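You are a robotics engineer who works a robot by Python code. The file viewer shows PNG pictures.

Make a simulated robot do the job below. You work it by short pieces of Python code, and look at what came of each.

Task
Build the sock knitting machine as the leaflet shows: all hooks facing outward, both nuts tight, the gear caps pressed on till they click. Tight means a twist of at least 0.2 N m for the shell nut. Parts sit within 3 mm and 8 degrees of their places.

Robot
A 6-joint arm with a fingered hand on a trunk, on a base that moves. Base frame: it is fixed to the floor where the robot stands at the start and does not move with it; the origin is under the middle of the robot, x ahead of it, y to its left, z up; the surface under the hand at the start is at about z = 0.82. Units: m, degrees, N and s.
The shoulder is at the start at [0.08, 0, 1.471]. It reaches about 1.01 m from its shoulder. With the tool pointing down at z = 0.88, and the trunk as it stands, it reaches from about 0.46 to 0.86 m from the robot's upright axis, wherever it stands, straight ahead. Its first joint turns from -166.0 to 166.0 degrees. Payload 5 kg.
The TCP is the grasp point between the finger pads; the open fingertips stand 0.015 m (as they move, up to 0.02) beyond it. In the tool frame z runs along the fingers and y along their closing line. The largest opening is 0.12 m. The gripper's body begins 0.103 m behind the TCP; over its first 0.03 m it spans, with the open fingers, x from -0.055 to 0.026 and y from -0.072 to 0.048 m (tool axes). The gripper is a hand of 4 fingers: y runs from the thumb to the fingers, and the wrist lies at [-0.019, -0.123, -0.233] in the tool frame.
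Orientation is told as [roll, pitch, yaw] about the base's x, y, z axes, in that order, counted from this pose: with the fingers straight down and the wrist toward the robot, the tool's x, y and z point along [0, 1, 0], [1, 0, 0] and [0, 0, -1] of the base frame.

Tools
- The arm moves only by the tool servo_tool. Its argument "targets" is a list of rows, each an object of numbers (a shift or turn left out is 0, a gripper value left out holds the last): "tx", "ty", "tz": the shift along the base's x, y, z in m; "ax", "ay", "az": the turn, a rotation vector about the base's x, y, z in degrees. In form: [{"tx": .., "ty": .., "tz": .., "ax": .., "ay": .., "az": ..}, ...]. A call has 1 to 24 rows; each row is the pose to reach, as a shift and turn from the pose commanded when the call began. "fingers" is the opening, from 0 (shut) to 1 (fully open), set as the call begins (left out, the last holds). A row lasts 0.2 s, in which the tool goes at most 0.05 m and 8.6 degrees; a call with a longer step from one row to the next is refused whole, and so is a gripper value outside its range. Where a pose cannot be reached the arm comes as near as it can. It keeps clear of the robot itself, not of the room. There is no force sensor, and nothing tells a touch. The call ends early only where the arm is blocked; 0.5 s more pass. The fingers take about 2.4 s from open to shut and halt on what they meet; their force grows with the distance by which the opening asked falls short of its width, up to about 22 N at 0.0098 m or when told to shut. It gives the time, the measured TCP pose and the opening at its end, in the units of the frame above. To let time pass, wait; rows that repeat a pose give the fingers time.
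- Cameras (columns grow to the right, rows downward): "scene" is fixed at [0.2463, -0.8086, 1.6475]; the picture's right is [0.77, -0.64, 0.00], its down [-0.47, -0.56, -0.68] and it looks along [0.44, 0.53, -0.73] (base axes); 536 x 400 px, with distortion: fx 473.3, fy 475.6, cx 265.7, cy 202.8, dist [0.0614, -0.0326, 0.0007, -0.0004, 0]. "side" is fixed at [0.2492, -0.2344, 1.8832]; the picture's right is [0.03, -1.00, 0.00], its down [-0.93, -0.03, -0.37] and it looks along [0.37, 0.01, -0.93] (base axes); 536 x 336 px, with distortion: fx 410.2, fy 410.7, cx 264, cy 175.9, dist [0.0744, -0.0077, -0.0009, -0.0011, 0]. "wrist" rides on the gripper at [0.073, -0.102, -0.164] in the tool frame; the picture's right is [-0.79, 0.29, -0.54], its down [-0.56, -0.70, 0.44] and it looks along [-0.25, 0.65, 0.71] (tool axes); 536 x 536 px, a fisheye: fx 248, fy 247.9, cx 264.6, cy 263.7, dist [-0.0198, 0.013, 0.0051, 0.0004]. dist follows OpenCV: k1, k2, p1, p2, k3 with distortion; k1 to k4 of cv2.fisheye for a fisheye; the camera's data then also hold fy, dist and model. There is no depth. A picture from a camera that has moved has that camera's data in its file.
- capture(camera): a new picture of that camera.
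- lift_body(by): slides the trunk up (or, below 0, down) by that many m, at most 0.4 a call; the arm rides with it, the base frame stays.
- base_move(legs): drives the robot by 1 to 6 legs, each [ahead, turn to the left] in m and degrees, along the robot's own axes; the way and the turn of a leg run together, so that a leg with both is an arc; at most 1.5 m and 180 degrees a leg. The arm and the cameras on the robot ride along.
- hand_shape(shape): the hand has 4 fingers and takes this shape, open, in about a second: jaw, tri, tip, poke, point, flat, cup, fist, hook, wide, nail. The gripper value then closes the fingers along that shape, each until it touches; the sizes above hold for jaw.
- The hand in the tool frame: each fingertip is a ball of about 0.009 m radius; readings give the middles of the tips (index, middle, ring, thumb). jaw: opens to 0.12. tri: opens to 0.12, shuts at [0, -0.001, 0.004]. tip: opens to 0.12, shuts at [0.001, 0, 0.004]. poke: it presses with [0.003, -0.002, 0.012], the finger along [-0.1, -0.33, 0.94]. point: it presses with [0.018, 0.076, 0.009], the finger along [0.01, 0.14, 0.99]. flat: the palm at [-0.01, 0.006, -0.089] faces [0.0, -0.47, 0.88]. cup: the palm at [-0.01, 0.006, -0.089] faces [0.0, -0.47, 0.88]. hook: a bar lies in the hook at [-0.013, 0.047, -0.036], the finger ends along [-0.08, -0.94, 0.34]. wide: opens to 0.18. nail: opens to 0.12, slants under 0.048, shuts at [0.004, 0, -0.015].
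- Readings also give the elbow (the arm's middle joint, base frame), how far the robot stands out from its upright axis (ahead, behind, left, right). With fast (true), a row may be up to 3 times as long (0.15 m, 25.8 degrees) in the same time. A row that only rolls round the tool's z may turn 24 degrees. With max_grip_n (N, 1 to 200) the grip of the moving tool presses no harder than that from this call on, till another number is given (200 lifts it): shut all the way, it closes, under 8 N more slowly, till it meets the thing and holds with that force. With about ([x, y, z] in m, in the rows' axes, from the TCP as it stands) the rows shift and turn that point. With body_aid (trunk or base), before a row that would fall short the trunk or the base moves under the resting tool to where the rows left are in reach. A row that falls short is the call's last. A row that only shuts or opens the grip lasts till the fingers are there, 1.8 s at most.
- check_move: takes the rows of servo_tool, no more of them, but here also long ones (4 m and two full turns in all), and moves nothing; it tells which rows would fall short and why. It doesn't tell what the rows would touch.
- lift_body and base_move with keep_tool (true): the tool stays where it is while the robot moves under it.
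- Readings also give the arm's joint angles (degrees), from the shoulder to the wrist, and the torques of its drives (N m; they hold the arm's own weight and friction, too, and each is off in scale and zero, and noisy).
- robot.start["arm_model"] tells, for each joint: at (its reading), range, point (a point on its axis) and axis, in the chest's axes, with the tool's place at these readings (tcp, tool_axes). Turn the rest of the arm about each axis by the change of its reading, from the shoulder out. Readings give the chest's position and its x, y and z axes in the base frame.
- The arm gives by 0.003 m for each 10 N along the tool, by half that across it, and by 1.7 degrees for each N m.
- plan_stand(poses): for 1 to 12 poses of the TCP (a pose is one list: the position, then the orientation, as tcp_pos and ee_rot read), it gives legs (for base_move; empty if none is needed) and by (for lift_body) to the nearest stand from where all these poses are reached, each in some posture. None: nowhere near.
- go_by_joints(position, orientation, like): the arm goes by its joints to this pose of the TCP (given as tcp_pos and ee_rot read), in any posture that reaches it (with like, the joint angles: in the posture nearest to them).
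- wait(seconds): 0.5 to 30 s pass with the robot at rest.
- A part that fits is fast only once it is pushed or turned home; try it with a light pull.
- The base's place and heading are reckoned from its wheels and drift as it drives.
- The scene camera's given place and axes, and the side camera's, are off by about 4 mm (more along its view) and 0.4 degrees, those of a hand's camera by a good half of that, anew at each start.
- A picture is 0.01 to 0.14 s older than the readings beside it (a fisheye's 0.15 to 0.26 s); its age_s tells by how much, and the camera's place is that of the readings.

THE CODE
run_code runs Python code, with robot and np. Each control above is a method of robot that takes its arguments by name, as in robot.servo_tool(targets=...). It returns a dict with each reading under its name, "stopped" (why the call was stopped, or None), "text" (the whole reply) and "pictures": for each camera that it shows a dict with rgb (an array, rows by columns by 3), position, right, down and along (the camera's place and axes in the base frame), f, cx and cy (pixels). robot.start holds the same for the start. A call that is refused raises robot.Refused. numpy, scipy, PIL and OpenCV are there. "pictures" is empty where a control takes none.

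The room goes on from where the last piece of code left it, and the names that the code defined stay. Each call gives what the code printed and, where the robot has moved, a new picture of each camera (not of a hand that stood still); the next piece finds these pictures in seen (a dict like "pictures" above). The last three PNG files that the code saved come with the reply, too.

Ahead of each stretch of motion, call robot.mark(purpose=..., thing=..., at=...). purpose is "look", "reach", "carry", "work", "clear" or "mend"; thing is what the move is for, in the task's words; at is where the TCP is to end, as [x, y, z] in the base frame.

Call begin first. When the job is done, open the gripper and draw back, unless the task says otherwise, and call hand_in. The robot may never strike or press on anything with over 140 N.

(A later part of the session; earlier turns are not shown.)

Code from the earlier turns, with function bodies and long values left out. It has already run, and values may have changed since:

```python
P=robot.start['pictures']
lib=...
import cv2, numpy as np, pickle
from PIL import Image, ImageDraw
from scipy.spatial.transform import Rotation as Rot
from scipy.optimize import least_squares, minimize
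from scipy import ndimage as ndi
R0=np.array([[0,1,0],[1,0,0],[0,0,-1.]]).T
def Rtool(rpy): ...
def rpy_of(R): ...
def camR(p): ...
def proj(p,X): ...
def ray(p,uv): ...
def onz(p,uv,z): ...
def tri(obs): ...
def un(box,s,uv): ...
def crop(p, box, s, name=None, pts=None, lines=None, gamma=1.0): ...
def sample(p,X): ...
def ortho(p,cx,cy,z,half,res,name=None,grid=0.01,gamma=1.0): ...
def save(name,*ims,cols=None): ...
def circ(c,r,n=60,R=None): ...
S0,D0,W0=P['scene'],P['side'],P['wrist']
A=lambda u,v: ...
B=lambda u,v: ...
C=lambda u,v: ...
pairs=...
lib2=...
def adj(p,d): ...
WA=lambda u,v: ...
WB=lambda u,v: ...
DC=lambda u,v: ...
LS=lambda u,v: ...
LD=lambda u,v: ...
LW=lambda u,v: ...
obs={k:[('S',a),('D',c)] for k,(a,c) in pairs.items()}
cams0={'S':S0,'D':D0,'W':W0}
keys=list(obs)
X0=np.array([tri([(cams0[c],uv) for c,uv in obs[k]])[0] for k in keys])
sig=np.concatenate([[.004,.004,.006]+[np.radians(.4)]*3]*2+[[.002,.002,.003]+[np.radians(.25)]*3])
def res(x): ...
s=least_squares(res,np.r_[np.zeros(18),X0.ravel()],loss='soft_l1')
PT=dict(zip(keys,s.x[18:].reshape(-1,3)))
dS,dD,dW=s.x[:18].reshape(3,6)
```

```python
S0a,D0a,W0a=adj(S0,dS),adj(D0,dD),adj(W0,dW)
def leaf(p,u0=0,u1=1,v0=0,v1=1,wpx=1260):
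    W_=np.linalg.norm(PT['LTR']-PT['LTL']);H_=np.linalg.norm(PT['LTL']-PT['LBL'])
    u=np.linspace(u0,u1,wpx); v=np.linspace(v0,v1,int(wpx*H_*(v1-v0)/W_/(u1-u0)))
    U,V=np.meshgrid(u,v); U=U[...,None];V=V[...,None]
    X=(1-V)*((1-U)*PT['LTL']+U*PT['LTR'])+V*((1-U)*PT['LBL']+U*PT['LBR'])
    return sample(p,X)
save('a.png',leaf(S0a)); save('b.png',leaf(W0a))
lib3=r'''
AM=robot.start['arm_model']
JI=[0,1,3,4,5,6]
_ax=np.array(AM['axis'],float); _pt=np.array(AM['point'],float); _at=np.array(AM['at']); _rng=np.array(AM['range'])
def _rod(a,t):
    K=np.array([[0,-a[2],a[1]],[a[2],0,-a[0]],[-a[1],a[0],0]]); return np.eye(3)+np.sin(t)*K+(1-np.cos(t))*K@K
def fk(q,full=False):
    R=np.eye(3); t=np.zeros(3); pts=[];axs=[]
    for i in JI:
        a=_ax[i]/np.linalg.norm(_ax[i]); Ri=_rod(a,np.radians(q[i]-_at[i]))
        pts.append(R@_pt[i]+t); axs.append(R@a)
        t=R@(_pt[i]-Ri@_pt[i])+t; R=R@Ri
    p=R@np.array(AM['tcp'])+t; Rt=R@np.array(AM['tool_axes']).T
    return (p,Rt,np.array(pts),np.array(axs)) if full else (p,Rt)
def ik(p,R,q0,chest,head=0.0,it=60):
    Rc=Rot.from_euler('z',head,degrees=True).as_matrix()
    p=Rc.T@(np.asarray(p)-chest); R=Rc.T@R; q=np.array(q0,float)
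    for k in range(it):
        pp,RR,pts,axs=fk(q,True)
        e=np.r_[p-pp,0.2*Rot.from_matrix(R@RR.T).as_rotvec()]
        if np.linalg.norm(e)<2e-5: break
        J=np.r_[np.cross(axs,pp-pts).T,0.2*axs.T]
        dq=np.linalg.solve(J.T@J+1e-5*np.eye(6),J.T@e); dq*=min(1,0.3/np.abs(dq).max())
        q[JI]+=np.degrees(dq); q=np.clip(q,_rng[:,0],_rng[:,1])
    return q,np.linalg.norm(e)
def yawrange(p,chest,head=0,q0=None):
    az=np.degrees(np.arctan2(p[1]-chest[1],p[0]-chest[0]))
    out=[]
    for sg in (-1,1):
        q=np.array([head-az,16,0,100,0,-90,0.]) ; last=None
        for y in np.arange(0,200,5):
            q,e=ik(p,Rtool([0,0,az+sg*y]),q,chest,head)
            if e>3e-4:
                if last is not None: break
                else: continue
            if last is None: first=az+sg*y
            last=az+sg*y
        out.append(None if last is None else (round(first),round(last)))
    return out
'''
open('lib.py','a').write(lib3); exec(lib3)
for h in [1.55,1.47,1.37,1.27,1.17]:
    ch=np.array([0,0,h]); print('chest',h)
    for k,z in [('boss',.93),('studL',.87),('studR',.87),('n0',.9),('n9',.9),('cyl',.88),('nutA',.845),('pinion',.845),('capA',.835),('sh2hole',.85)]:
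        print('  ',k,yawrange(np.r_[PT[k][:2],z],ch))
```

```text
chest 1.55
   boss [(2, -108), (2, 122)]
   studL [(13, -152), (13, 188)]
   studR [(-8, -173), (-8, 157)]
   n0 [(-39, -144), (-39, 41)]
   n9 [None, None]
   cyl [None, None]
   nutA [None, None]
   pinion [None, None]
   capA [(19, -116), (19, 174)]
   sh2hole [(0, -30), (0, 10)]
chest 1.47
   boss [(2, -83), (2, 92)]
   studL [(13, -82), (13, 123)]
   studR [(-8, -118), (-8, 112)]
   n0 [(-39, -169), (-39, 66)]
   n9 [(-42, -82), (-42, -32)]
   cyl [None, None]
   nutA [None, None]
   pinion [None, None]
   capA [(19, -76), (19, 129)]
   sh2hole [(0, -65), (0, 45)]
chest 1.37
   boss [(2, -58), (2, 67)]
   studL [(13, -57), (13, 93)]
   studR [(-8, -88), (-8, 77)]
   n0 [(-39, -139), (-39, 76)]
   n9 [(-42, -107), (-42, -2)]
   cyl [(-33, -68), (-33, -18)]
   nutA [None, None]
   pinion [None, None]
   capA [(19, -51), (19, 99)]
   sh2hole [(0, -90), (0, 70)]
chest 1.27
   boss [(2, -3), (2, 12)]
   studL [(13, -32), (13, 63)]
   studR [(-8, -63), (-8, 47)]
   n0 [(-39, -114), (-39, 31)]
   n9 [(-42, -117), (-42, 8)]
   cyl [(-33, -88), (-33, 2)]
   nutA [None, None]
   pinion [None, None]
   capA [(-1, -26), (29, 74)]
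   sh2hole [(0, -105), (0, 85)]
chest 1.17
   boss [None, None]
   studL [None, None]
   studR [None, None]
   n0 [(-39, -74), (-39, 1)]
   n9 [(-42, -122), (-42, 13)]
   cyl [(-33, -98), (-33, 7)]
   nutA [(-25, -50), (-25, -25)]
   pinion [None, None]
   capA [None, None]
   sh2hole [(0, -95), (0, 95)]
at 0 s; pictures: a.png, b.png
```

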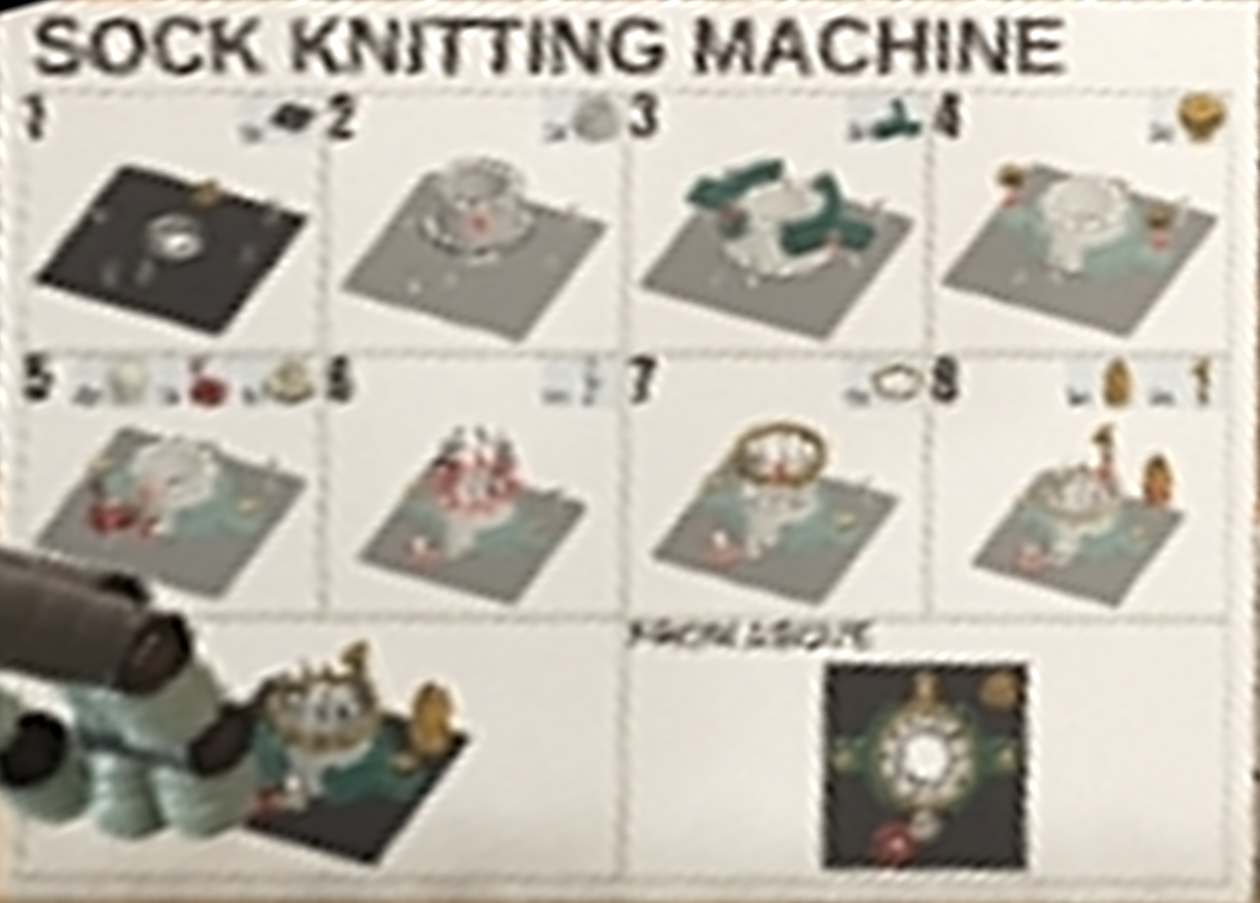

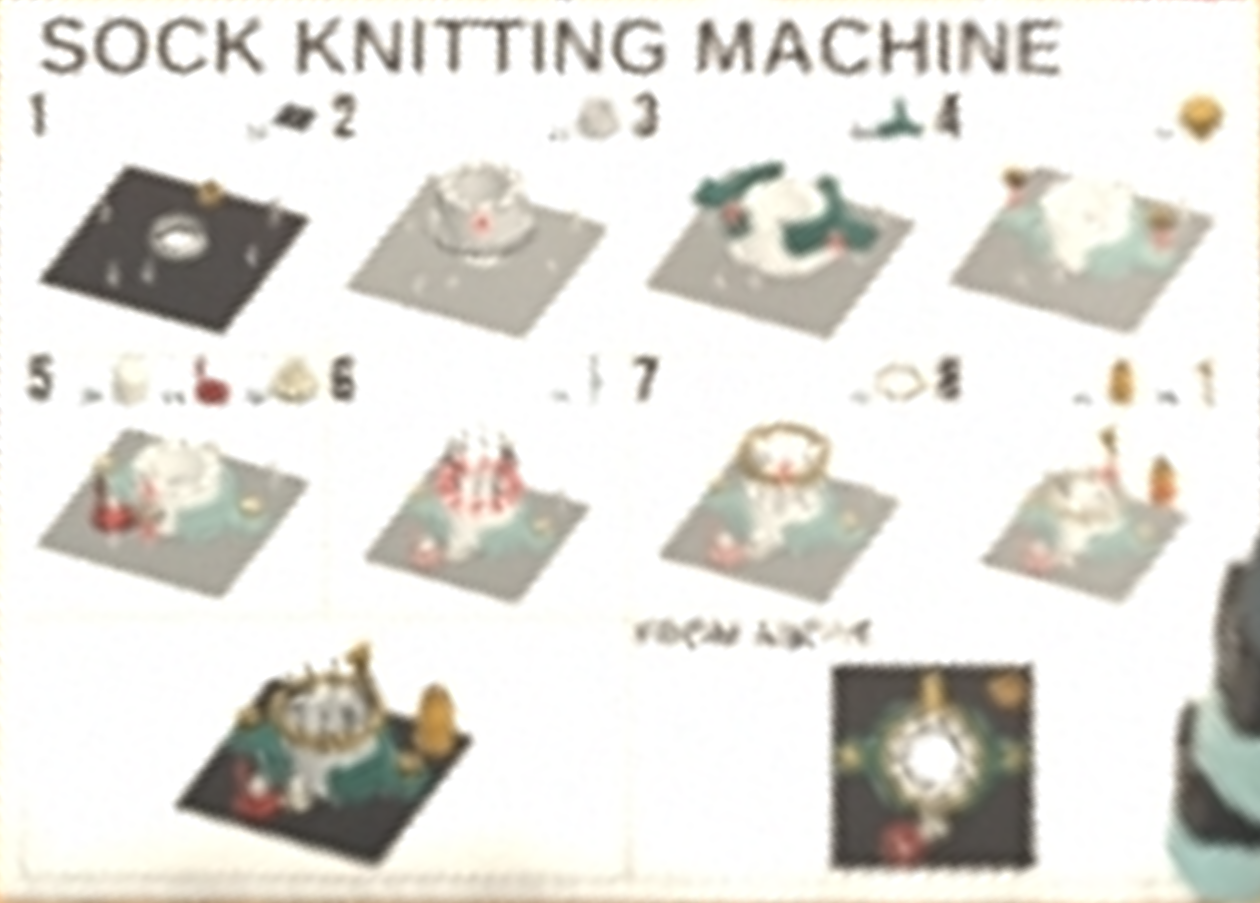

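```python
crop(S0,(0,160,360,400),3,'a.png',gamma=0.6); crop(W0,(0,370,400,536),3,'b.png',gamma=0.6); crop(D0,(60,220,460,336),3,'c.png',gamma=0.6)
print('table corners',onz(S0a,[[30,189],[476,184],[333,399]],0.82),onz(D0a,[[97,304],[438,238],[369,37]],0.82))
poses=[list(np.r_[PT['pinion'][:2],.845])+[0,0,-20],list(np.r_[PT['boss'][:2],.95])+[0,0,0],list(np.r_[PT['capA'][:2],.84])+[0,0,0],list(np.r_[PT['n9'][:2],.89])+[0,0,10]]
print(robot.plan_stand(poses=poses))
```

```text
table corners [[ 0.3235  0.1689  0.82  ]
 [ 1.1732 -0.4983  0.82  ]
 [ 0.5342 -0.6448  0.82  ]] [[ 0.3292  0.1766  0.82  ]
 [ 0.5174 -0.68    0.82  ]
 [ 1.1653 -0.543   0.82  ]]
{'stopped': None, 'text': 'legs: [[0.0, -71.6], [0.4743, 0.0], [0.0, 71.6]]\nby: -0.1', 'legs': [[0.0, -71.6], [0.4743, 0.0], [0.0, 71.6]], 'by': -0.1, 'pictures': {}}
at 0 s; pictures: scene, wrist, side, a.png, b.png, c.png
```

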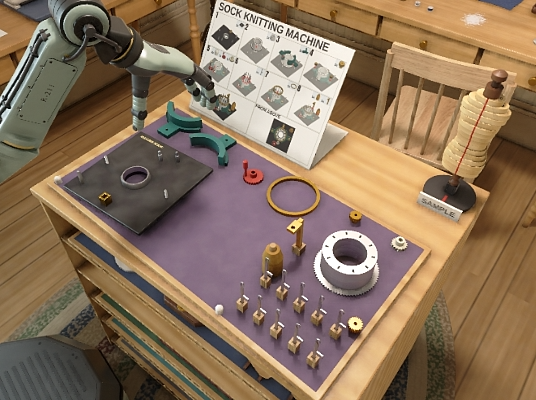

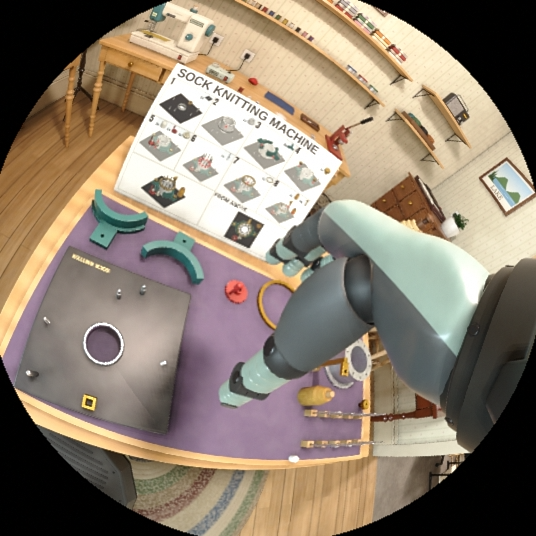

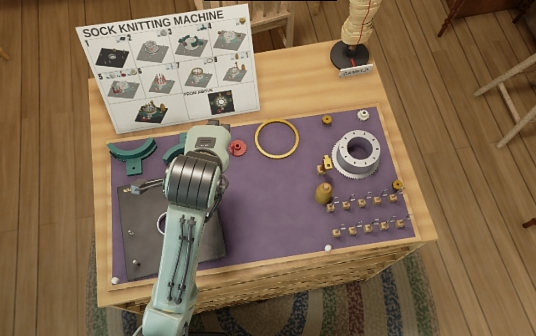

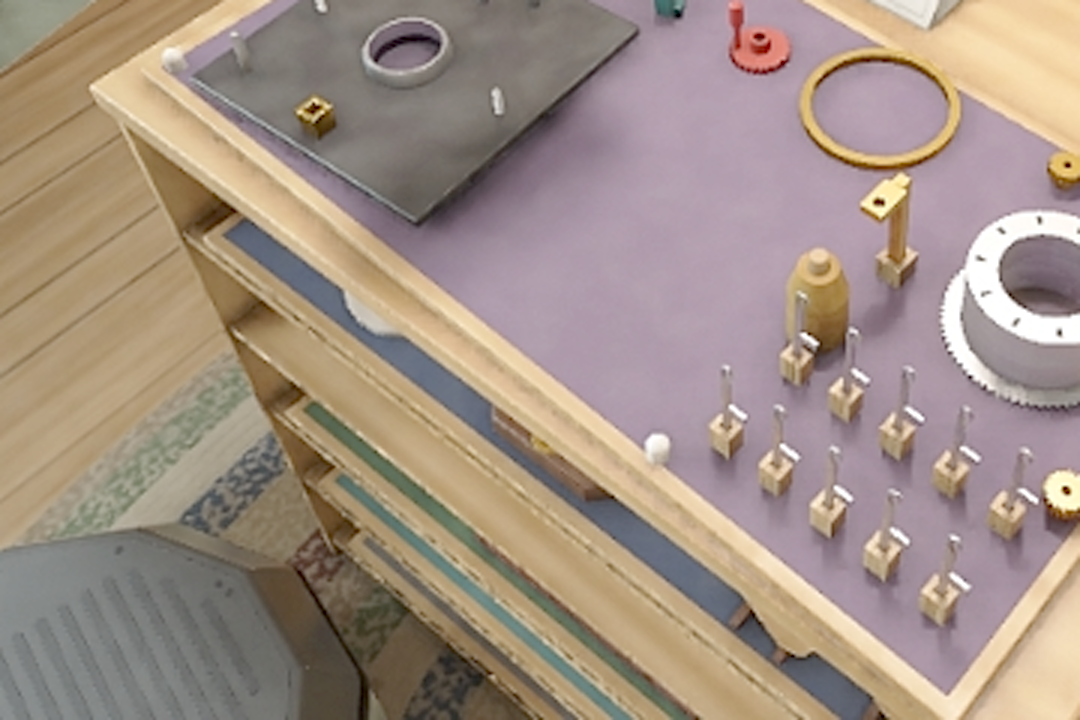

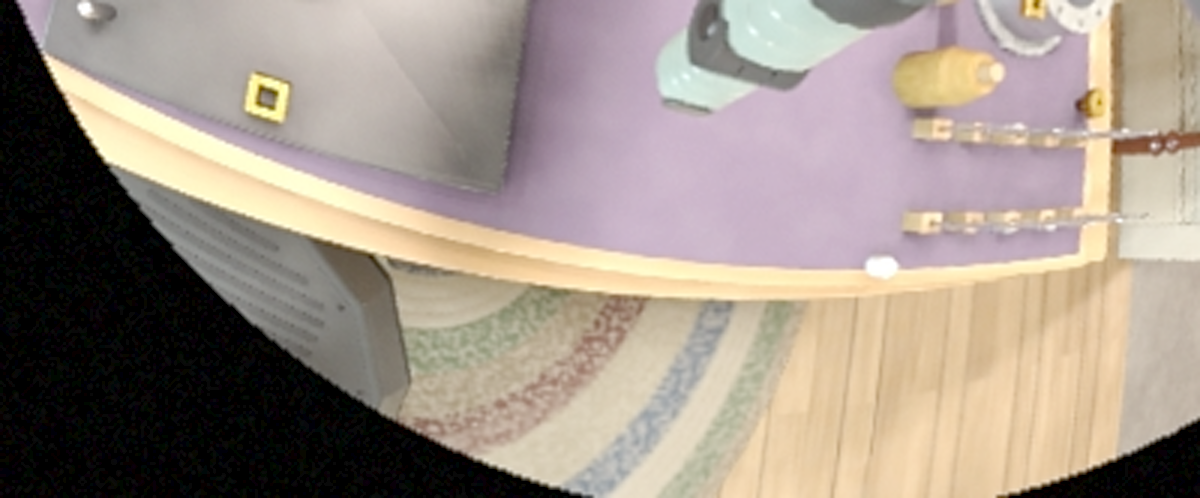

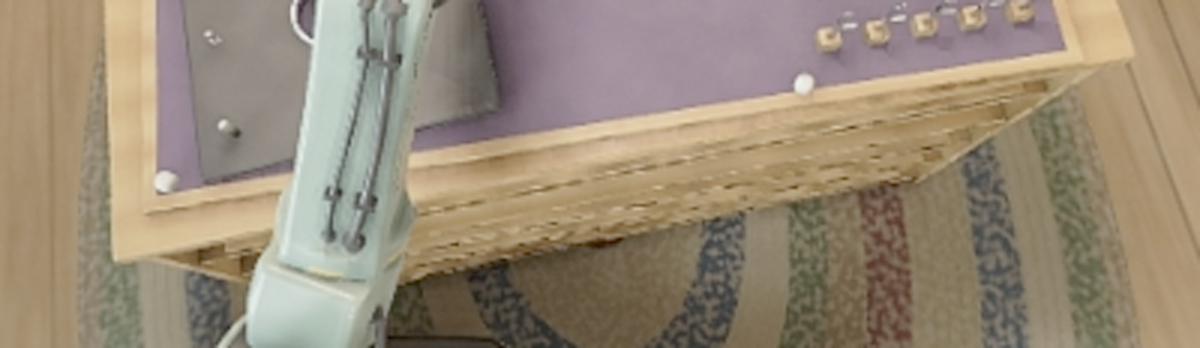

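```python
sa=lambda u,v:un((0,160),3,(u,v)); wb=lambda u,v:un((0,370),3,(u,v)); dc=lambda u,v:un((60,220),3,(u,v))
for z in (0.05,0.15,0.25,0.3):
    print(z,'scene',onz(S0a,[sa(0,553),sa(137,528),sa(250,568),sa(302,650),sa(187,527),sa(298,570),sa(360,672)],z)[:,:2].round(3).tolist())
    print('   wrist',onz(W0a,[wb(360,305),wb(315,240),wb(375,255),wb(392,280),wb(410,380)],z)[:,:2].round(3).tolist())
    print('   side',onz(D0a,[dc(390,338),dc(495,338)],z)[:,:2].round(3).tolist())
print('cab foot',onz(S0a,[sa(335,552),sa(525,715)],0.0),onz(D0a,[dc(918,182),dc(420,280),dc(600,243)],0.0))
for ch in ([0,0,1.55],[0.03,-0.2,1.55],[0.03,-0.2,1.47],[0.04,-0.25,1.55],[0.04,-0.25,1.42],[0.02,-0.15,1.55],[0.02,-0.15,1.35]):
    print(ch)
    hd=0 if ch[1]==0 else 12
    for k,z in [('boss',.93),('studL',.87),('studR',.87),('n0',.9),('n9',.9),('cyl',.88),('nutA',.845),('pinion',.845),('capA',.835),('capB',.835)]:
        print('  ',k,[r and r[1] for r in yawrange(np.r_[PT[k][:2],z],np.array(ch),hd)],end='')
    print()
```

```text
0.05 scene [[0.031, 0.395], [0.165, 0.324], [0.245, 0.191], [0.248, 0.062], [0.21, 0.287], [0.287, 0.153], [0.287, -0.002]]
   wrist [[0.115, -0.204], [0.18, -0.107], [0.201, -0.195], [0.175, -0.232], [0.028, -0.315]]
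   side [[0.283, 0.075], [0.286, -0.069]]
0.15 scene [[0.044, 0.319], [0.17, 0.253], [0.245, 0.128], [0.248, 0.008], [0.212, 0.219], [0.284, 0.092], [0.284, -0.053]]
   wrist [[0.145, -0.19], [0.205, -0.101], [0.225, -0.181], [0.201, -0.215], [0.066, -0.291]]
   side [[0.281, 0.058], [0.284, -0.078]]
0.25 scene [[0.058, 0.244], [0.175, 0.182], [0.245, 0.066], [0.248, -0.047], [0.214, 0.15], [0.282, 0.032], [0.281, -0.103]]
   wrist [[0.176, -0.175], [0.23, -0.094], [0.248, -0.168], [0.227, -0.199], [0.104, -0.268]]
   side [[0.279, 0.041], [0.282, -0.087]]
0.3 scene [[0.064, 0.206], [0.177, 0.147], [0.245, 0.034], [0.248, -0.074], [0.216, 0.116], [0.28, 0.002], [0.28, -0.128]]
   wrist [[0.192, -0.168], [0.243, -0.091], [0.26, -0.161], [0.239, -0.19], [0.123, -0.256]]
   side [[0.279, 0.033], [0.281, -0.092]]
cab foot [[ 0.333   0.1753  0.    ]
 [ 0.4078 -0.1397  0.    ]] [[ 0.5207 -0.6786  0.    ]
 [ 0.3617  0.049   0.    ]
 [ 0.4189 -0.209   0.    ]]
[0, 0, 1.55]
   boss [-108, 122]   studL [-152, 188]   studR [-173, 157]   n0 [-144, 41]   n9 [None, None]   cyl [None, None]   nutA [None, None]   pinion [None, None]   capA [-116, 174]   capB [-144, 36]
[0.03, -0.2, 1.55]
   boss [-86, 149]   studL [-121, 179]   studR [-152, 183]   n0 [-164, 141]   n9 [-122, 33]   cyl [-76, 9]   nutA [None, None]   pinion [None, None]   capA [-116, 219]   capB [-193, 142]
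[0.03, -0.2, 1.47]
   boss [-61, 119]   studL [-71, 164]   studR [-92, 123]   n0 [-124, 71]   n9 [-147, 53]   cyl [-101, 34]   nutA [None, None]   pinion [None, None]   capA [-61, 169]   capB [-138, 92]
[0.04, -0.25, 1.55]
   boss [-86, 164]   studL [-97, 163]   studR [-146, 189]   n0 [-144, 111]   n9 [-139, 51]   cyl [-88, 27]   nutA [None, None]   pinion [None, None]   capA [-112, 208]   capB [-188, 147]
[0.04, -0.25, 1.42]
   boss [-46, 114]   studL [-57, 148]   studR [-71, 114]   n0 [-104, 61]   n9 [-154, 91]   cyl [-123, 62]   nutA [-65, 25]   pinion [None, None]   capA [-42, 158]   capB [-113, 72]
[0.02, -0.15, 1.55]
   boss [-92, 138]   studL [-131, 199]   studR [-157, 178]   n0 [-198, 122]   n9 [-110, 10]   cyl [-54, -19]   nutA [None, None]   pinion [None, None]   capA [-122, 213]   capB [-198, 112]
[0.02, -0.15, 1.35]
   boss [-37, 78]   studL [-41, 109]   studR [-67, 83]   n0 [-103, 42]   n9 [-150, 55]   cyl [-114, 41]   nutA [-62, 8]   pinion [None, None]   capA [-32, 118]   capB [-113, 52]
at 0 s; pictures: none, as the robot has not moved
```

```python
nrm=np.array([0.977,0.214]); tng=np.array([0.214,-0.977])
NP=[PT['n0']+(PT['n4']-PT['n0'])*i/4 for i in range(5)]+[PT['n5']+(PT['n9']-PT['n5'])*i/4 for i in range(5)]
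print(np.degrees(np.arctan2(*(PT['n4']-PT['n0'])[1::-1])))
for back in (0.0,0.05):
  for sdist in (0.15,0.22,0.3,0.38):
    b=tng*sdist-nrm*back; ch=np.r_[b,1.555]
    f=lambda p,z,c=ch:[r and r[1] for r in yawrange(np.r_[p[:2],z],c,12.4)]
    print(back,sdist,b.round(3),'boss.98',f(PT['boss'],.98),'boss.93',f(PT['boss'],.93),'pin',f(PT['pinion'],.845,np.r_[b,1.3]),'studs',f(PT['studL'],.87),f(PT['studR'],.87))
    print('    ',[f(p,.925) for p in NP])
```

```text
-79.02097630768282
0.0 0.15 [ 0.032 -0.147] boss.98 [-72, 118] boss.93 [-92, 138] pin [None, None] studs [-131, 204] [-158, 177]
     [[-169, 136], [-197, 103], [-170, 70], [-157, 53], [-140, 30], [-170, 90], [-153, 72], [-141, 54], [-128, 37], [-116, 19]]
0.0 0.22 [ 0.047 -0.215] boss.98 [-69, 131] boss.93 [-84, 151] pin [-69, 6] studs [-119, 181] [-150, 185]
     [[-143, 97], [-152, 108], [-200, 135], [-188, 92], [-166, 64], [-189, 146], [-182, 113], [-166, 84], [-149, 66], [-137, 48]]
0.0 0.3 [ 0.064 -0.293] boss.98 [-61, 144] boss.93 [-81, 184] pin [-85, 35] studs [-77, 158] [-141, 194]
     [[-125, 90], [-134, 91], [-143, 97], [-152, 108], [-200, 135], [-132, 113], [-141, 129], [-189, 146], [-183, 107], [-166, 84]]
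0.0 0.38 [ 0.081 -0.371] boss.98 [-64, 171] boss.93 [-119, 196] pin [-100, 55] studs [-46, 139] [-128, 187]
     [[-110, 95], [-116, 94], [-125, 90], [-135, 90], [-144, 96], [-113, 112], [-123, 112], [-132, 113], [-141, 129], [-190, 145]]
0.05 0.15 [-0.017 -0.157] boss.98 [-82, 128] boss.93 [-107, 183] pin [None, None] studs [-112, 153] [-142, 138]
     [[-186, 104], [-164, 76], [-152, 58], [-139, 41], [-127, 23], [-142, 73], [-135, 55], [-123, 42], [-110, 25], [-98, 7]]
0.05 0.22 [-0.002 -0.226] boss.98 [-75, 140] boss.93 [-110, 195] pin [None, None] studs [-86, 144] [-135, 150]
     [[-150, 135], [-193, 142], [-177, 93], [-160, 70], [-148, 52], [-162, 103], [-150, 85], [-138, 67], [-131, 49], [-119, 36]]
0.05 0.3 [ 0.015 -0.304] boss.98 [-73, 172] boss.93 [-123, 177] pin [-63, 12] studs [-59, 131] [-117, 148]
     [[-127, 108], [-136, 109], [-150, 140], [-194, 141], [-177, 93], [-180, 155], [-178, 127], [-162, 103], [-150, 85], [-138, 67]]
0.05 0.38 [ 0.032 -0.382] boss.98 [-106, 174] boss.93 [-86, 154] pin [-73, 37] studs [-33, 117] [-95, 140]
     [[-114, 106], [-118, 107], [-128, 107], [-137, 108], [-151, 139], [-127, 138], [-136, 164], [-180, 155], [-179, 126], [-162, 103]]
at 0 s; pictures: none, as the robot has not moved
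```

```python
ims=[leaf(p,0.63,0.85,0.70,0.99,420) for p in (S0a,D0a,W0a)]
save('a.png',*ims)
ims2=[leaf(p,0.12,0.40,0.68,0.99,560) for p in (D0a,W0a)]
save('b.png',*ims2)
for im in ims:
    g=im.astype(float).mean(2); m=ndi.binary_fill_holes(ndi.binary_closing(g<0.6*np.percentile(g,90),iterations=8))
    lab,n=ndi.label(m); m=lab==lab[g.shape[0]//2,g.shape[1]//2]
    ys,xs=np.nonzero(m); c=np.array([xs.mean(),ys.mean()]); w=np.sqrt(m.sum())
    c2=c.copy(); print('centre',c,'w',w)
    for r in (0.035,0.04,0.045,0.05,0.055,0.06):
        t=np.linspace(0,2*np.pi,360,endpoint=False)
        v=ndi.map_coordinates(g,[c[1]-r/0.25*w*np.sin(t),c[0]+r/0.25*w*np.cos(t)],order=1)
        F=(v*np.exp(-10j*t)).mean()
        print('  r',r,'amp',round(abs(F),1),'dark at',round((np.degrees(-np.angle(-F))/10)%36,1))
```

```text
centre [198.6708 204.8524] w 310.37396798056375
  r 0.035 amp 1.0 dark at 1.3
  r 0.04 amp 1.8 dark at 17.4
  r 0.045 amp 5.2 dark at 17.5
  r 0.05 amp 4.0 dark at 17.8
  r 0.055 amp 1.0 dark at 0.3
  r 0.06 amp 4.1 dark at 1.3
centre [208.62   211.7078] w 310.2418411497714
  r 0.035 amp 1.3 dark at 21.7
  r 0.04 amp 3.0 dark at 22.6
  r 0.045 amp 3.0 dark at 23.6
  r 0.05 amp 1.4 dark at 25.9
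  r 0.055 amp 1.2 dark at 34.6
  r 0.06 amp 2.4 dark at 3.1
centre [210.4264 205.2528] w 304.52914474644297
  r 0.035 amp 1.5 dark at 3.3
  r 0.04 amp 0.6 dark at 22.1
  r 0.045 amp 2.3 dark at 19.4
  r 0.05 amp 1.2 dark at 20.6
  r 0.055 amp 0.8 dark at 35.7
  r 0.06 amp 2.5 dark at 0.7
at 0 s; pictures: a.png, b.png
```

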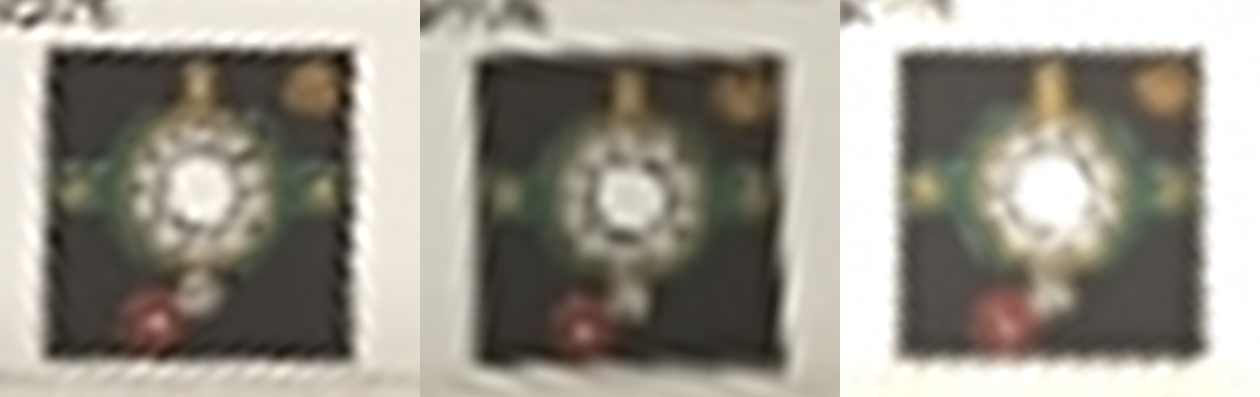

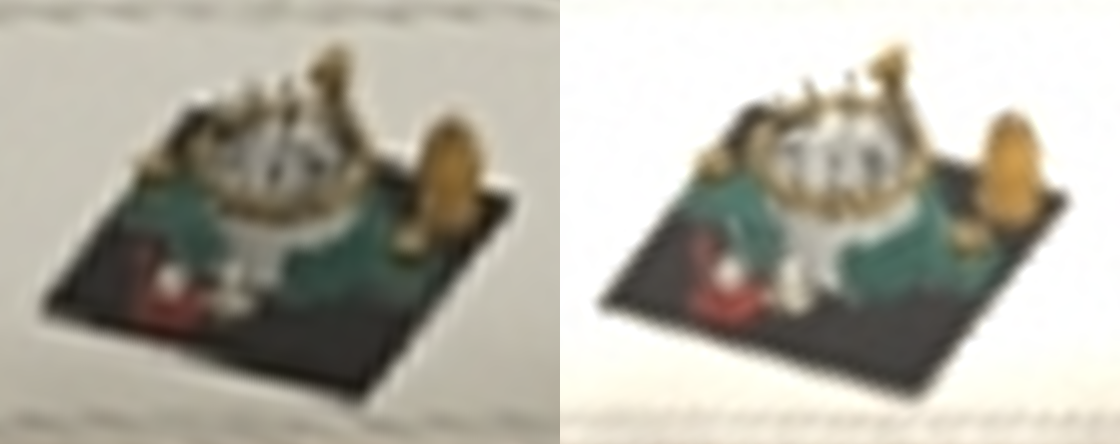

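```python
def drive(legs,x=0,y=0,h=0):
    out=[]
    for d,t in legs:
        for k in range(50):
            h+=t/100; x+=d/50*np.cos(np.radians(h)); y+=d/50*np.sin(np.radians(h)); h+=t/100; out.append((x,y,h))
    return np.array(out)
goal=tng*0.22-nrm*0.008
s=least_squares(lambda v:drive([[-0.10,-75],[v[0],0],[v[1],87.4]],0,-0.004)[-1,:2]-goal,[.2,.1])
legs=[[-0.10,-75],[round(s.x[0],3),0],[round(s.x[1],3),87.4]]; print(legs)
tr=drive(legs); print([(round(h),round(0.359-nrm@[x,y],3)) for x,y,h in tr[::12]])
LOG=[]
def rep(r):
    LOG.append(r)
    print({k:r.get(k) for k in ('stopped','time_s','tcp_pos','ee_rot','grip_width','joint angles','joint torques')})
    return r
robot.mark(purpose='reach',thing='cylinder (stand from which all parts are in reach)',at=[0.586,-0.104,1.088])
r=robot.base_move(legs=legs,keep_tool=True); print(r['text'])
```

```text
[[-0.1, -75], [np.float64(0.248), 0], [np.float64(0.063), 87.4]]
[(-2, np.float64(0.361)), (-20, np.float64(0.383)), (-38, np.float64(0.401)), (-56, np.float64(0.413)), (-74, np.float64(0.419)), (-75, np.float64(0.416)), (-75, np.float64(0.414)), (-75, np.float64(0.411)), (-75, np.float64(0.408)), (-59, np.float64(0.405)), (-38, np.float64(0.398)), (-17, np.float64(0.387)), (4, np.float64(0.373))]
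time_s: 28.5
tcp_pos: [0.5806, -0.1027, 1.0892]
ee_rot: [0.2, 0.1, 0.0]
grip_width: 0.1198
shape: jaw
fingertips: [[0.0082, 0.067, 0.0036], [-0.0147, 0.0685, 0.005], [-0.0365, 0.0689, -0.0001], [-0.001, -0.0692, 0.0026]]
joint angles: [1.0, 10.4, 0.0, 131.6, -7.1, -105.5, 7.7]
joint torques: [0.75, 15.35, -0.28, 8.05, 0.06, 1.26, 0.04]
elbow: [0.2247, -0.1723, 1.0752]
trunk travel left (down, up): [-0.75, 0.09]
robot x, y, heading: [0.0364, -0.2107, 12.6]
stands out: [0.644, 0.296, 0.338, 0.338]
chest position: [0.0367, -0.2118, 1.4713]
chest axes: [[0.9753, 0.2208, 0.0001], [-0.2208, 0.9753, 0.0], [0.0, 0.0, 1.0]]
at 28 s; pictures: scene, wrist, side
```

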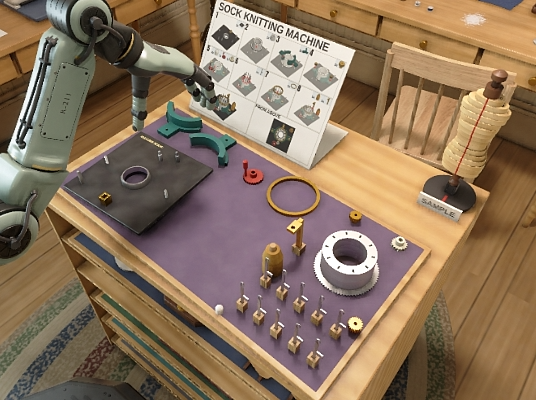

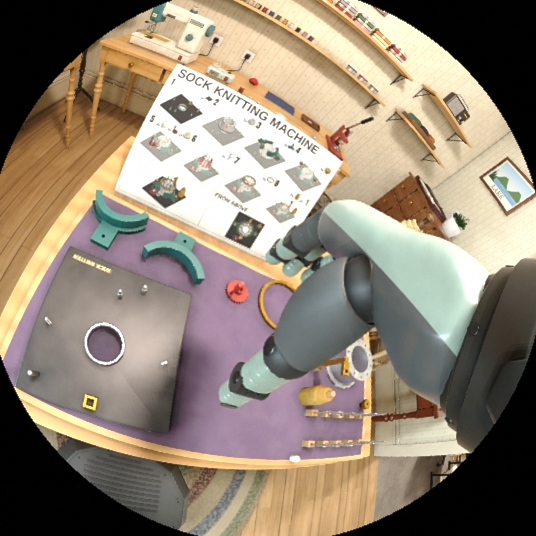

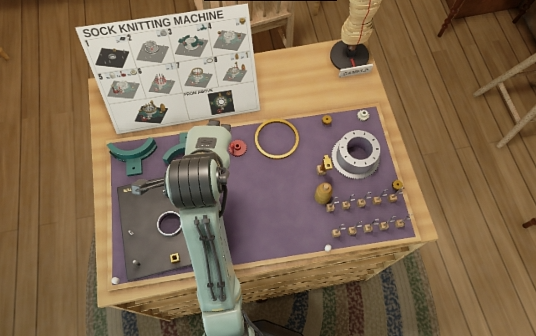

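```python
R1=r; W1=seen['wrist']; S1=seen['scene']; D1=seen['side']
W1a=adj(W1,dW)
g0=cv2.cvtColor(W0['rgb'],cv2.COLOR_RGB2GRAY); g1=cv2.cvtColor(W1['rgb'],cv2.COLOR_RGB2GRAY)
ks=[k for k in keys if any(c=='W' for c,_ in obs[k])]
X=[PT[k] for k in ks]
for u in np.linspace(.1,.9,5):
    for v in (.25,.55,.85): X.append((1-v)*((1-u)*PT['LTL']+u*PT['LTR'])+v*((1-u)*PT['LBL']+u*PT['LBR']))
X=np.array(X); p0=proj(W0a,X).astype(np.float32)
p1,st,er=cv2.calcOpticalFlowPyrLK(g0,g1,p0,None,winSize=(15,15),maxLevel=1)
def T(X,v): return (X-[0.58,-0.1,0])@Rot.from_euler('z',v[3],degrees=True).as_matrix().T+[0.58,-0.1,0]+v[:3]
s=least_squares(lambda v:(proj(W1a,T(X,v))-p1).ravel(),np.zeros(4),loss='soft_l1',f_scale=0.3); print(s.x,np.std(s.fun))
ODO=s.x.copy(); ODO[2]=0
PTold=dict(PT); PT={k:T(v,ODO) for k,v in PTold.items()}
def Tcam(p,v):
    q=dict(p); Rz=Rot.from_euler('z',v[3],degrees=True).as_matrix(); q['position']=T(p['position'],v)
    for k in ('right','down','along'): q[k]=Rz@p[k]
    return q
SC=Tcam(S0a,ODO); DC_=Tcam(D0a,ODO)
def wr(c,p): q=dict(c); q['rgb']=p['rgb']; return q
for r_,W in ((robot.start,W0),(R1,W1)):
    Rt=Rtool(r_['ee_rot']); print(Rt.T@(W['position']-r_['tcp_pos']), (camR(W)@Rt).ravel())
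# cylinder model from the fixed cameras
c=PT['cyl']
save('a.png',ortho(wr(SC,S1),c[0],c[1],c[2],0.09,0.0003),ortho(wr(DC_,D1),c[0],c[1],c[2],0.09,0.0003))
print(c)
```

```text
[-0.003  -0.0001  0.0001 -0.0493] 0.8400366914113436
[ 0.0724 -0.1025 -0.1647] [-0.7892  0.2869 -0.5429 -0.5597 -0.6999  0.4437 -0.2527  0.6541  0.713 ]
[ 0.0711 -0.101  -0.1629] [-0.7908  0.2867 -0.5408 -0.5585 -0.6995  0.4459 -0.2504  0.6546  0.7133]
[ 0.737  -0.476   0.8869]
at 28 s; pictures: a.png
```

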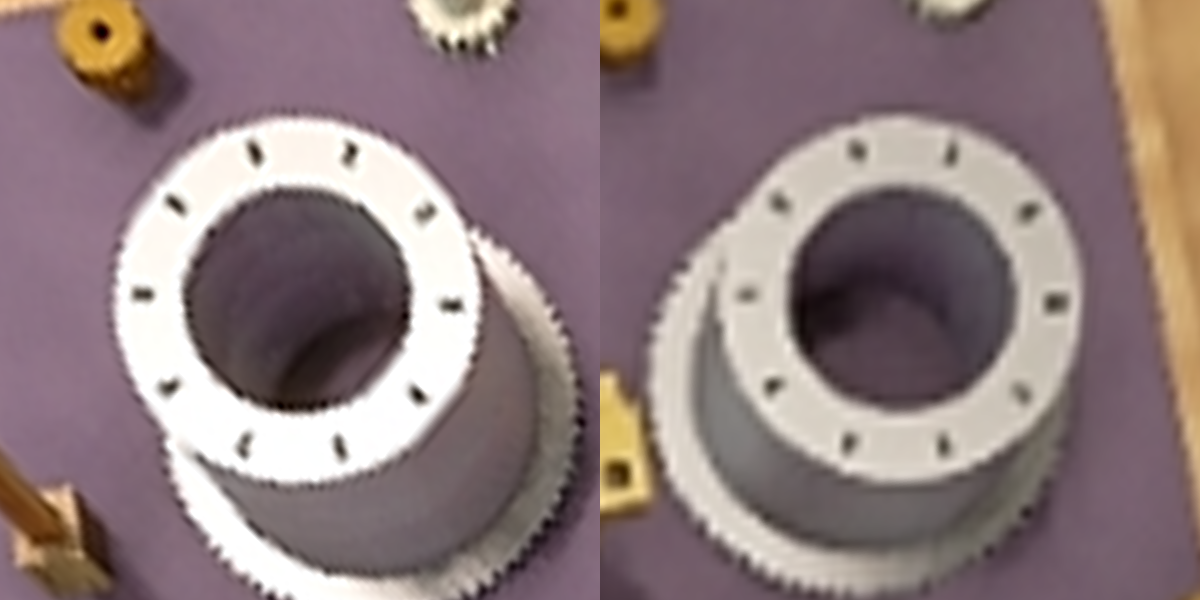

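```python
lib4=r'''
CMD={'p':None,'R':None,'rpy':None}
PICS=[]
CM=np.array([[-0.7900,0.2868,-0.5418],[-0.5591,-0.6997,0.4448],[-0.2515,0.6544,0.7131]]); _u,_s,_v=np.linalg.svd(CM); CM=_u@_v
COFF=np.array([0.0725,-0.102,-0.164])
def hand(W):
    R=camR(W).T@CM; return np.asarray(W['position'])-R@COFF,R
def rowsfor(poses):
    out=[]
    for p,e in poses:
        d=p-CMD['p']; a=Rot.from_matrix(Rtool(e)@Rtool(CMD['rpy']).T).as_rotvec(degrees=True)
        out.append(dict(tx=float(d[0]),ty=float(d[1]),tz=float(d[2]),ax=float(a[0]),ay=float(a[1]),az=float(a[2])))
    return out
def path(wps,step=0.04,ang=7.5,blend=0.04,endstep=None,startstep=None):
    Q=[np.r_[CMD['p'],CMD['rpy']]]+[np.r_[np.asarray(p,float),np.asarray(e,float)] for p,e in wps]
    L=lambda d:max(np.linalg.norm(d[:3]),np.linalg.norm(d[3:])*step/ang,1e-9)
    pts=[Q[0]]
    for i in range(1,len(Q)-1):
        a,b,c=Q[i-1],Q[i],Q[i+1]; la,lc=L(a-b),L(c-b)
        bl=blend[i-1] if hasattr(blend,'__len__') else blend
        A=b+(a-b)*min(bl/la,0.5); C=b+(c-b)*min(bl/lc,0.5)
        for t in np.linspace(0,1,12): pts.append((1-t)**2*A+2*t*(1-t)*b+t*t*C)
    pts.append(Q[-1]); pts=np.array(pts)
    s=np.r_[0,np.cumsum([L(d) for d in np.diff(pts,axis=0)])]; S=s[-1]
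    v0=startstep or step*0.3; v1=endstep or step*0.2; acc=step*0.3
    g=np.linspace(0,S,2000); v=np.minimum(step,np.minimum(np.sqrt(v0**2+2*acc*g),np.sqrt(v1**2+2*acc*(S-g))))
    tt=np.r_[0,np.cumsum(np.diff(g)/v[1:])]; n=max(1,int(np.ceil(tt[-1])))
    ss=np.interp(np.arange(1,n+1)*tt[-1]/n,tt,g)
    O=np.stack([np.interp(ss,s,pts[:,k]) for k in range(6)],1)
    return [(o[:3],o[3:]) for o in O]
def note(r,quiet=False):
    global LAST
    LAST=r; LOG.append({k:v for k,v in r.items() if k!='pictures'})
    if not quiet:
        print('t',r['time_s'],'stop',r['stopped'],'tcp',r['tcp_pos'],r['ee_rot'],'err mm',((np.array(r['tcp_pos'])-CMD['p'])*1e3).round(1),'w',r['grip_width'],'q',r['joint angles'],'tq',r['joint torques'],'chest z',r['chest position'][2])
        extra=[l for l in r['text'].split('\n') if not any(l.startswith(k) for k in ('time_s','tcp_pos','ee_rot','grip_width','shape','fingertips','joint ','elbow','trunk travel','robot x','stands','chest'))]
        if extra: print('  TEXT:',extra)
    return r
def run(poses,quiet=False,**kw):
    n=len(poses); k=int(np.ceil(n/24)); sz=int(np.ceil(n/k))
    for i in range(0,n,sz):
        ch=poses[i:i+sz]; r=robot.servo_tool(targets=rowsfor(ch),**kw)
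        CMD['p']=np.array(ch[-1][0],float); CMD['rpy']=np.array(ch[-1][1],float); note(r,quiet)
        if r['stopped'] or np.linalg.norm(np.array(r['tcp_pos'])-CMD['p'])>0.015:
            print(r['text']); raise RuntimeError('move ended short')
    return r
def go(wps,step=0.04,ang=7.5,blend=0.04,endstep=None,startstep=None,**kw):
    return run(path(wps,step,ang,blend,endstep,startstep),**kw)
def chk(wps,chest=None,**kw):
    ps=path(wps,**kw); q=np.array(LAST['joint angles']); ch=np.array(LAST['chest position'] if chest is None else chest); hd=np.degrees(np.arctan2(LAST['chest axes'][0][1],LAST['chest axes'][0][0]))
    Qs=[];E=[]
    for p,e in ps:
        q,er=ik(p,Rtool(e),q,ch,hd); Qs.append(q.copy()); E.append(er)
    Qs=np.array(Qs); print('rows',len(ps),'max ik err',round(max(E),4),'qmin',Qs.min(0).round(),'qmax',Qs.max(0).round(),'max dq',np.abs(np.diff(Qs,axis=0)).max().round(1) if len(Qs)>1 else 0)
    return max(E)<5e-4
def shot(cams=('wrist',)):
    o={c:robot.capture(camera=c)['pictures'][c] for c in cams}
    if 'wrist' in o:
        W=o['wrist']; W['tcp']=np.array(LAST['tcp_pos']); W['rpy']=np.array(LAST['ee_rot']); W['cmd']=(CMD['p'].copy(),CMD['rpy'].copy()); W['tips']=np.array(LAST['fingertips']); W['id']=len(PICS); PICS.append(W)
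        p,R=hand(W); e=rpy_of(R)
        print('pic',W['id'],'hand',p,e.round(2),'hand-cmd mm',((p-CMD['p'])*1e3).round(1),'hand-tcp mm',((p-W['tcp'])*1e3).round(1))
    return o
def hold(n=1): return [(CMD['p'].copy(),CMD['rpy'].copy())]*n
'''
open('lib.py','a').write(lib4); exec(lib4)
LAST=R1
p,R=hand(W1); CMD['p']=p; CMD['rpy']=rpy_of(R); print(CMD)
o=shot()
c=PT['cyl']; yaw=-20; Rt=Rtool([0,0,yaw])
tgt=c-Rt@[-0.007,0,0]; tgt[2]=0.975
wps=[((0.66,-0.33,1.06),(0,0,-12)),(tgt,(0,0,yaw))]
chk(wps,blend=0.1)
robot.mark(purpose='reach',thing='cylinder',at=[tgt[0],tgt[1],0.874])
note(robot.hand_shape(shape='wide'))
r=go(wps,blend=0.1,fingers=0.8); print(r['fingertips']); print(r['pictures'].keys())
o=shot()
```

```text
{'p': array([ 0.5817, -0.1039,  1.088 ]), 'R': None, 'rpy': array([0.2832, 0.0804, 0.0066])}
pic 0 hand [ 0.5817 -0.1039  1.088 ] [0.28 0.08 0.01] hand-cmd mm [0. 0. 0.] hand-tcp mm [ 1.1 -1.2 -1.2]
rows 13 max ik err 0.0 qmin [   4.   10.    0.   81.   -6. -105.   -7.] qmax [ 39.  29.   0. 131.   4. -73.   7.] max dq 6.8
t 29.4 stop None tcp [0.5808, -0.1029, 1.0893] [0.1, 0.1, 0.0] err mm [-0.9  1.   1.3] w 0.1789 q [1.0, 10.4, 0.0, 131.6, -7.1, -105.5, 7.6] tq [0.29, 15.59, -0.14, 8.34, 0.04, 1.21, 0.06] chest z 1.4713
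t 32.6 stop None tcp [0.7381, -0.4681, 0.9757] [-0.2, 0.2, -19.9] err mm [-1.3  1.4  0.7] w 0.1449 q [39.1, 28.5, 0.0, 81.0, 3.9, -72.9, -6.4] tq [-0.19, 25.99, -0.4, 11.35, 0.19, 1.32, 0.08] chest z 1.4713
  TEXT: ["joints allow a turn about the tool's z of: [100.0, -80.0]"]
[[0.0083, 0.08, -0.0042], [-0.0141, 0.0815, -0.003], [-0.0361, 0.0806, -0.007], [-0.0006, -0.0816, -0.0053]]
dict_keys([])
pic 1 hand [ 0.7384 -0.4681  0.9755] [ -0.21   0.29 -19.88] hand-cmd mm [-1.   1.3  0.5] hand-tcp mm [ 0.3 -0.  -0.2]
at 33 s; pictures: scene, wrist, side
```

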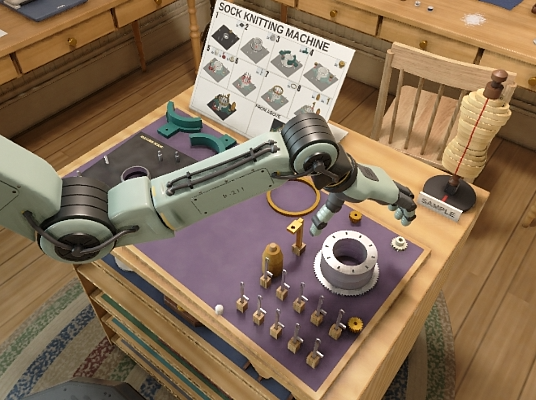

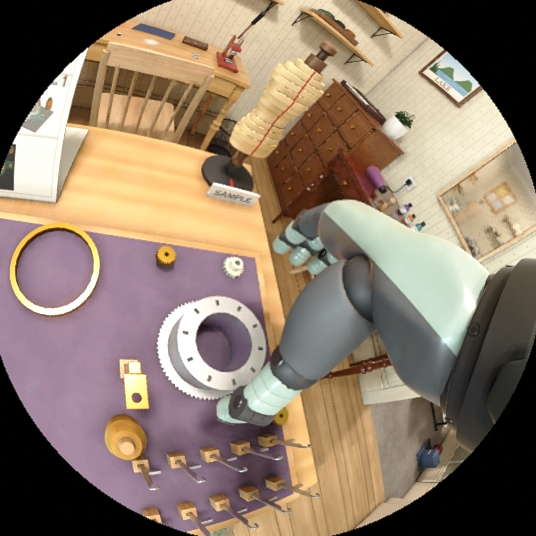

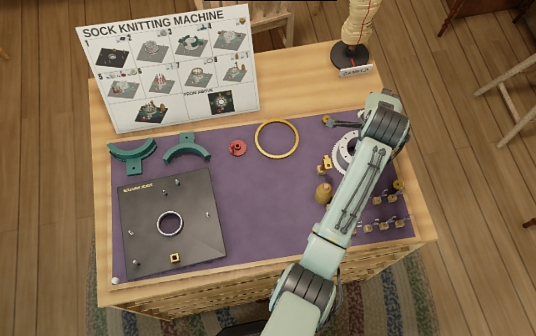

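```python
CMD['p']=CMD['p']+np.array([-1.1,1.2,1.0])*1e-3; CMD['rpy']=np.array([-0.05,0.15,-19.95])
W=PICS[1]; S2=seen['scene']; D2=seen['side']
crop(W,(95,345,335,536),5,'a.png'); crop(W,(140,235,300,410),6,'b.png')
crop(D2,(100,130,260,295),6,'c.png')
for i in range(3):
    w=robot.capture(camera='wrist'); print(w['pictures']['wrist']['position'],w.get('tcp_pos'),np.abs(w['pictures']['wrist']['rgb'].astype(float)-W['rgb']).mean(), w['pictures']['wrist']['age_s'])
```

```text
[ 0.6681 -0.365   1.1398] None 8.778945756293162 0.207
[ 0.6681 -0.365   1.1398] None 9.36401713447687 0.207
[ 0.6681 -0.365   1.1398] None 3.9616481491794757 0.207
at 33 s; pictures: a.png, b.png, c.png
```

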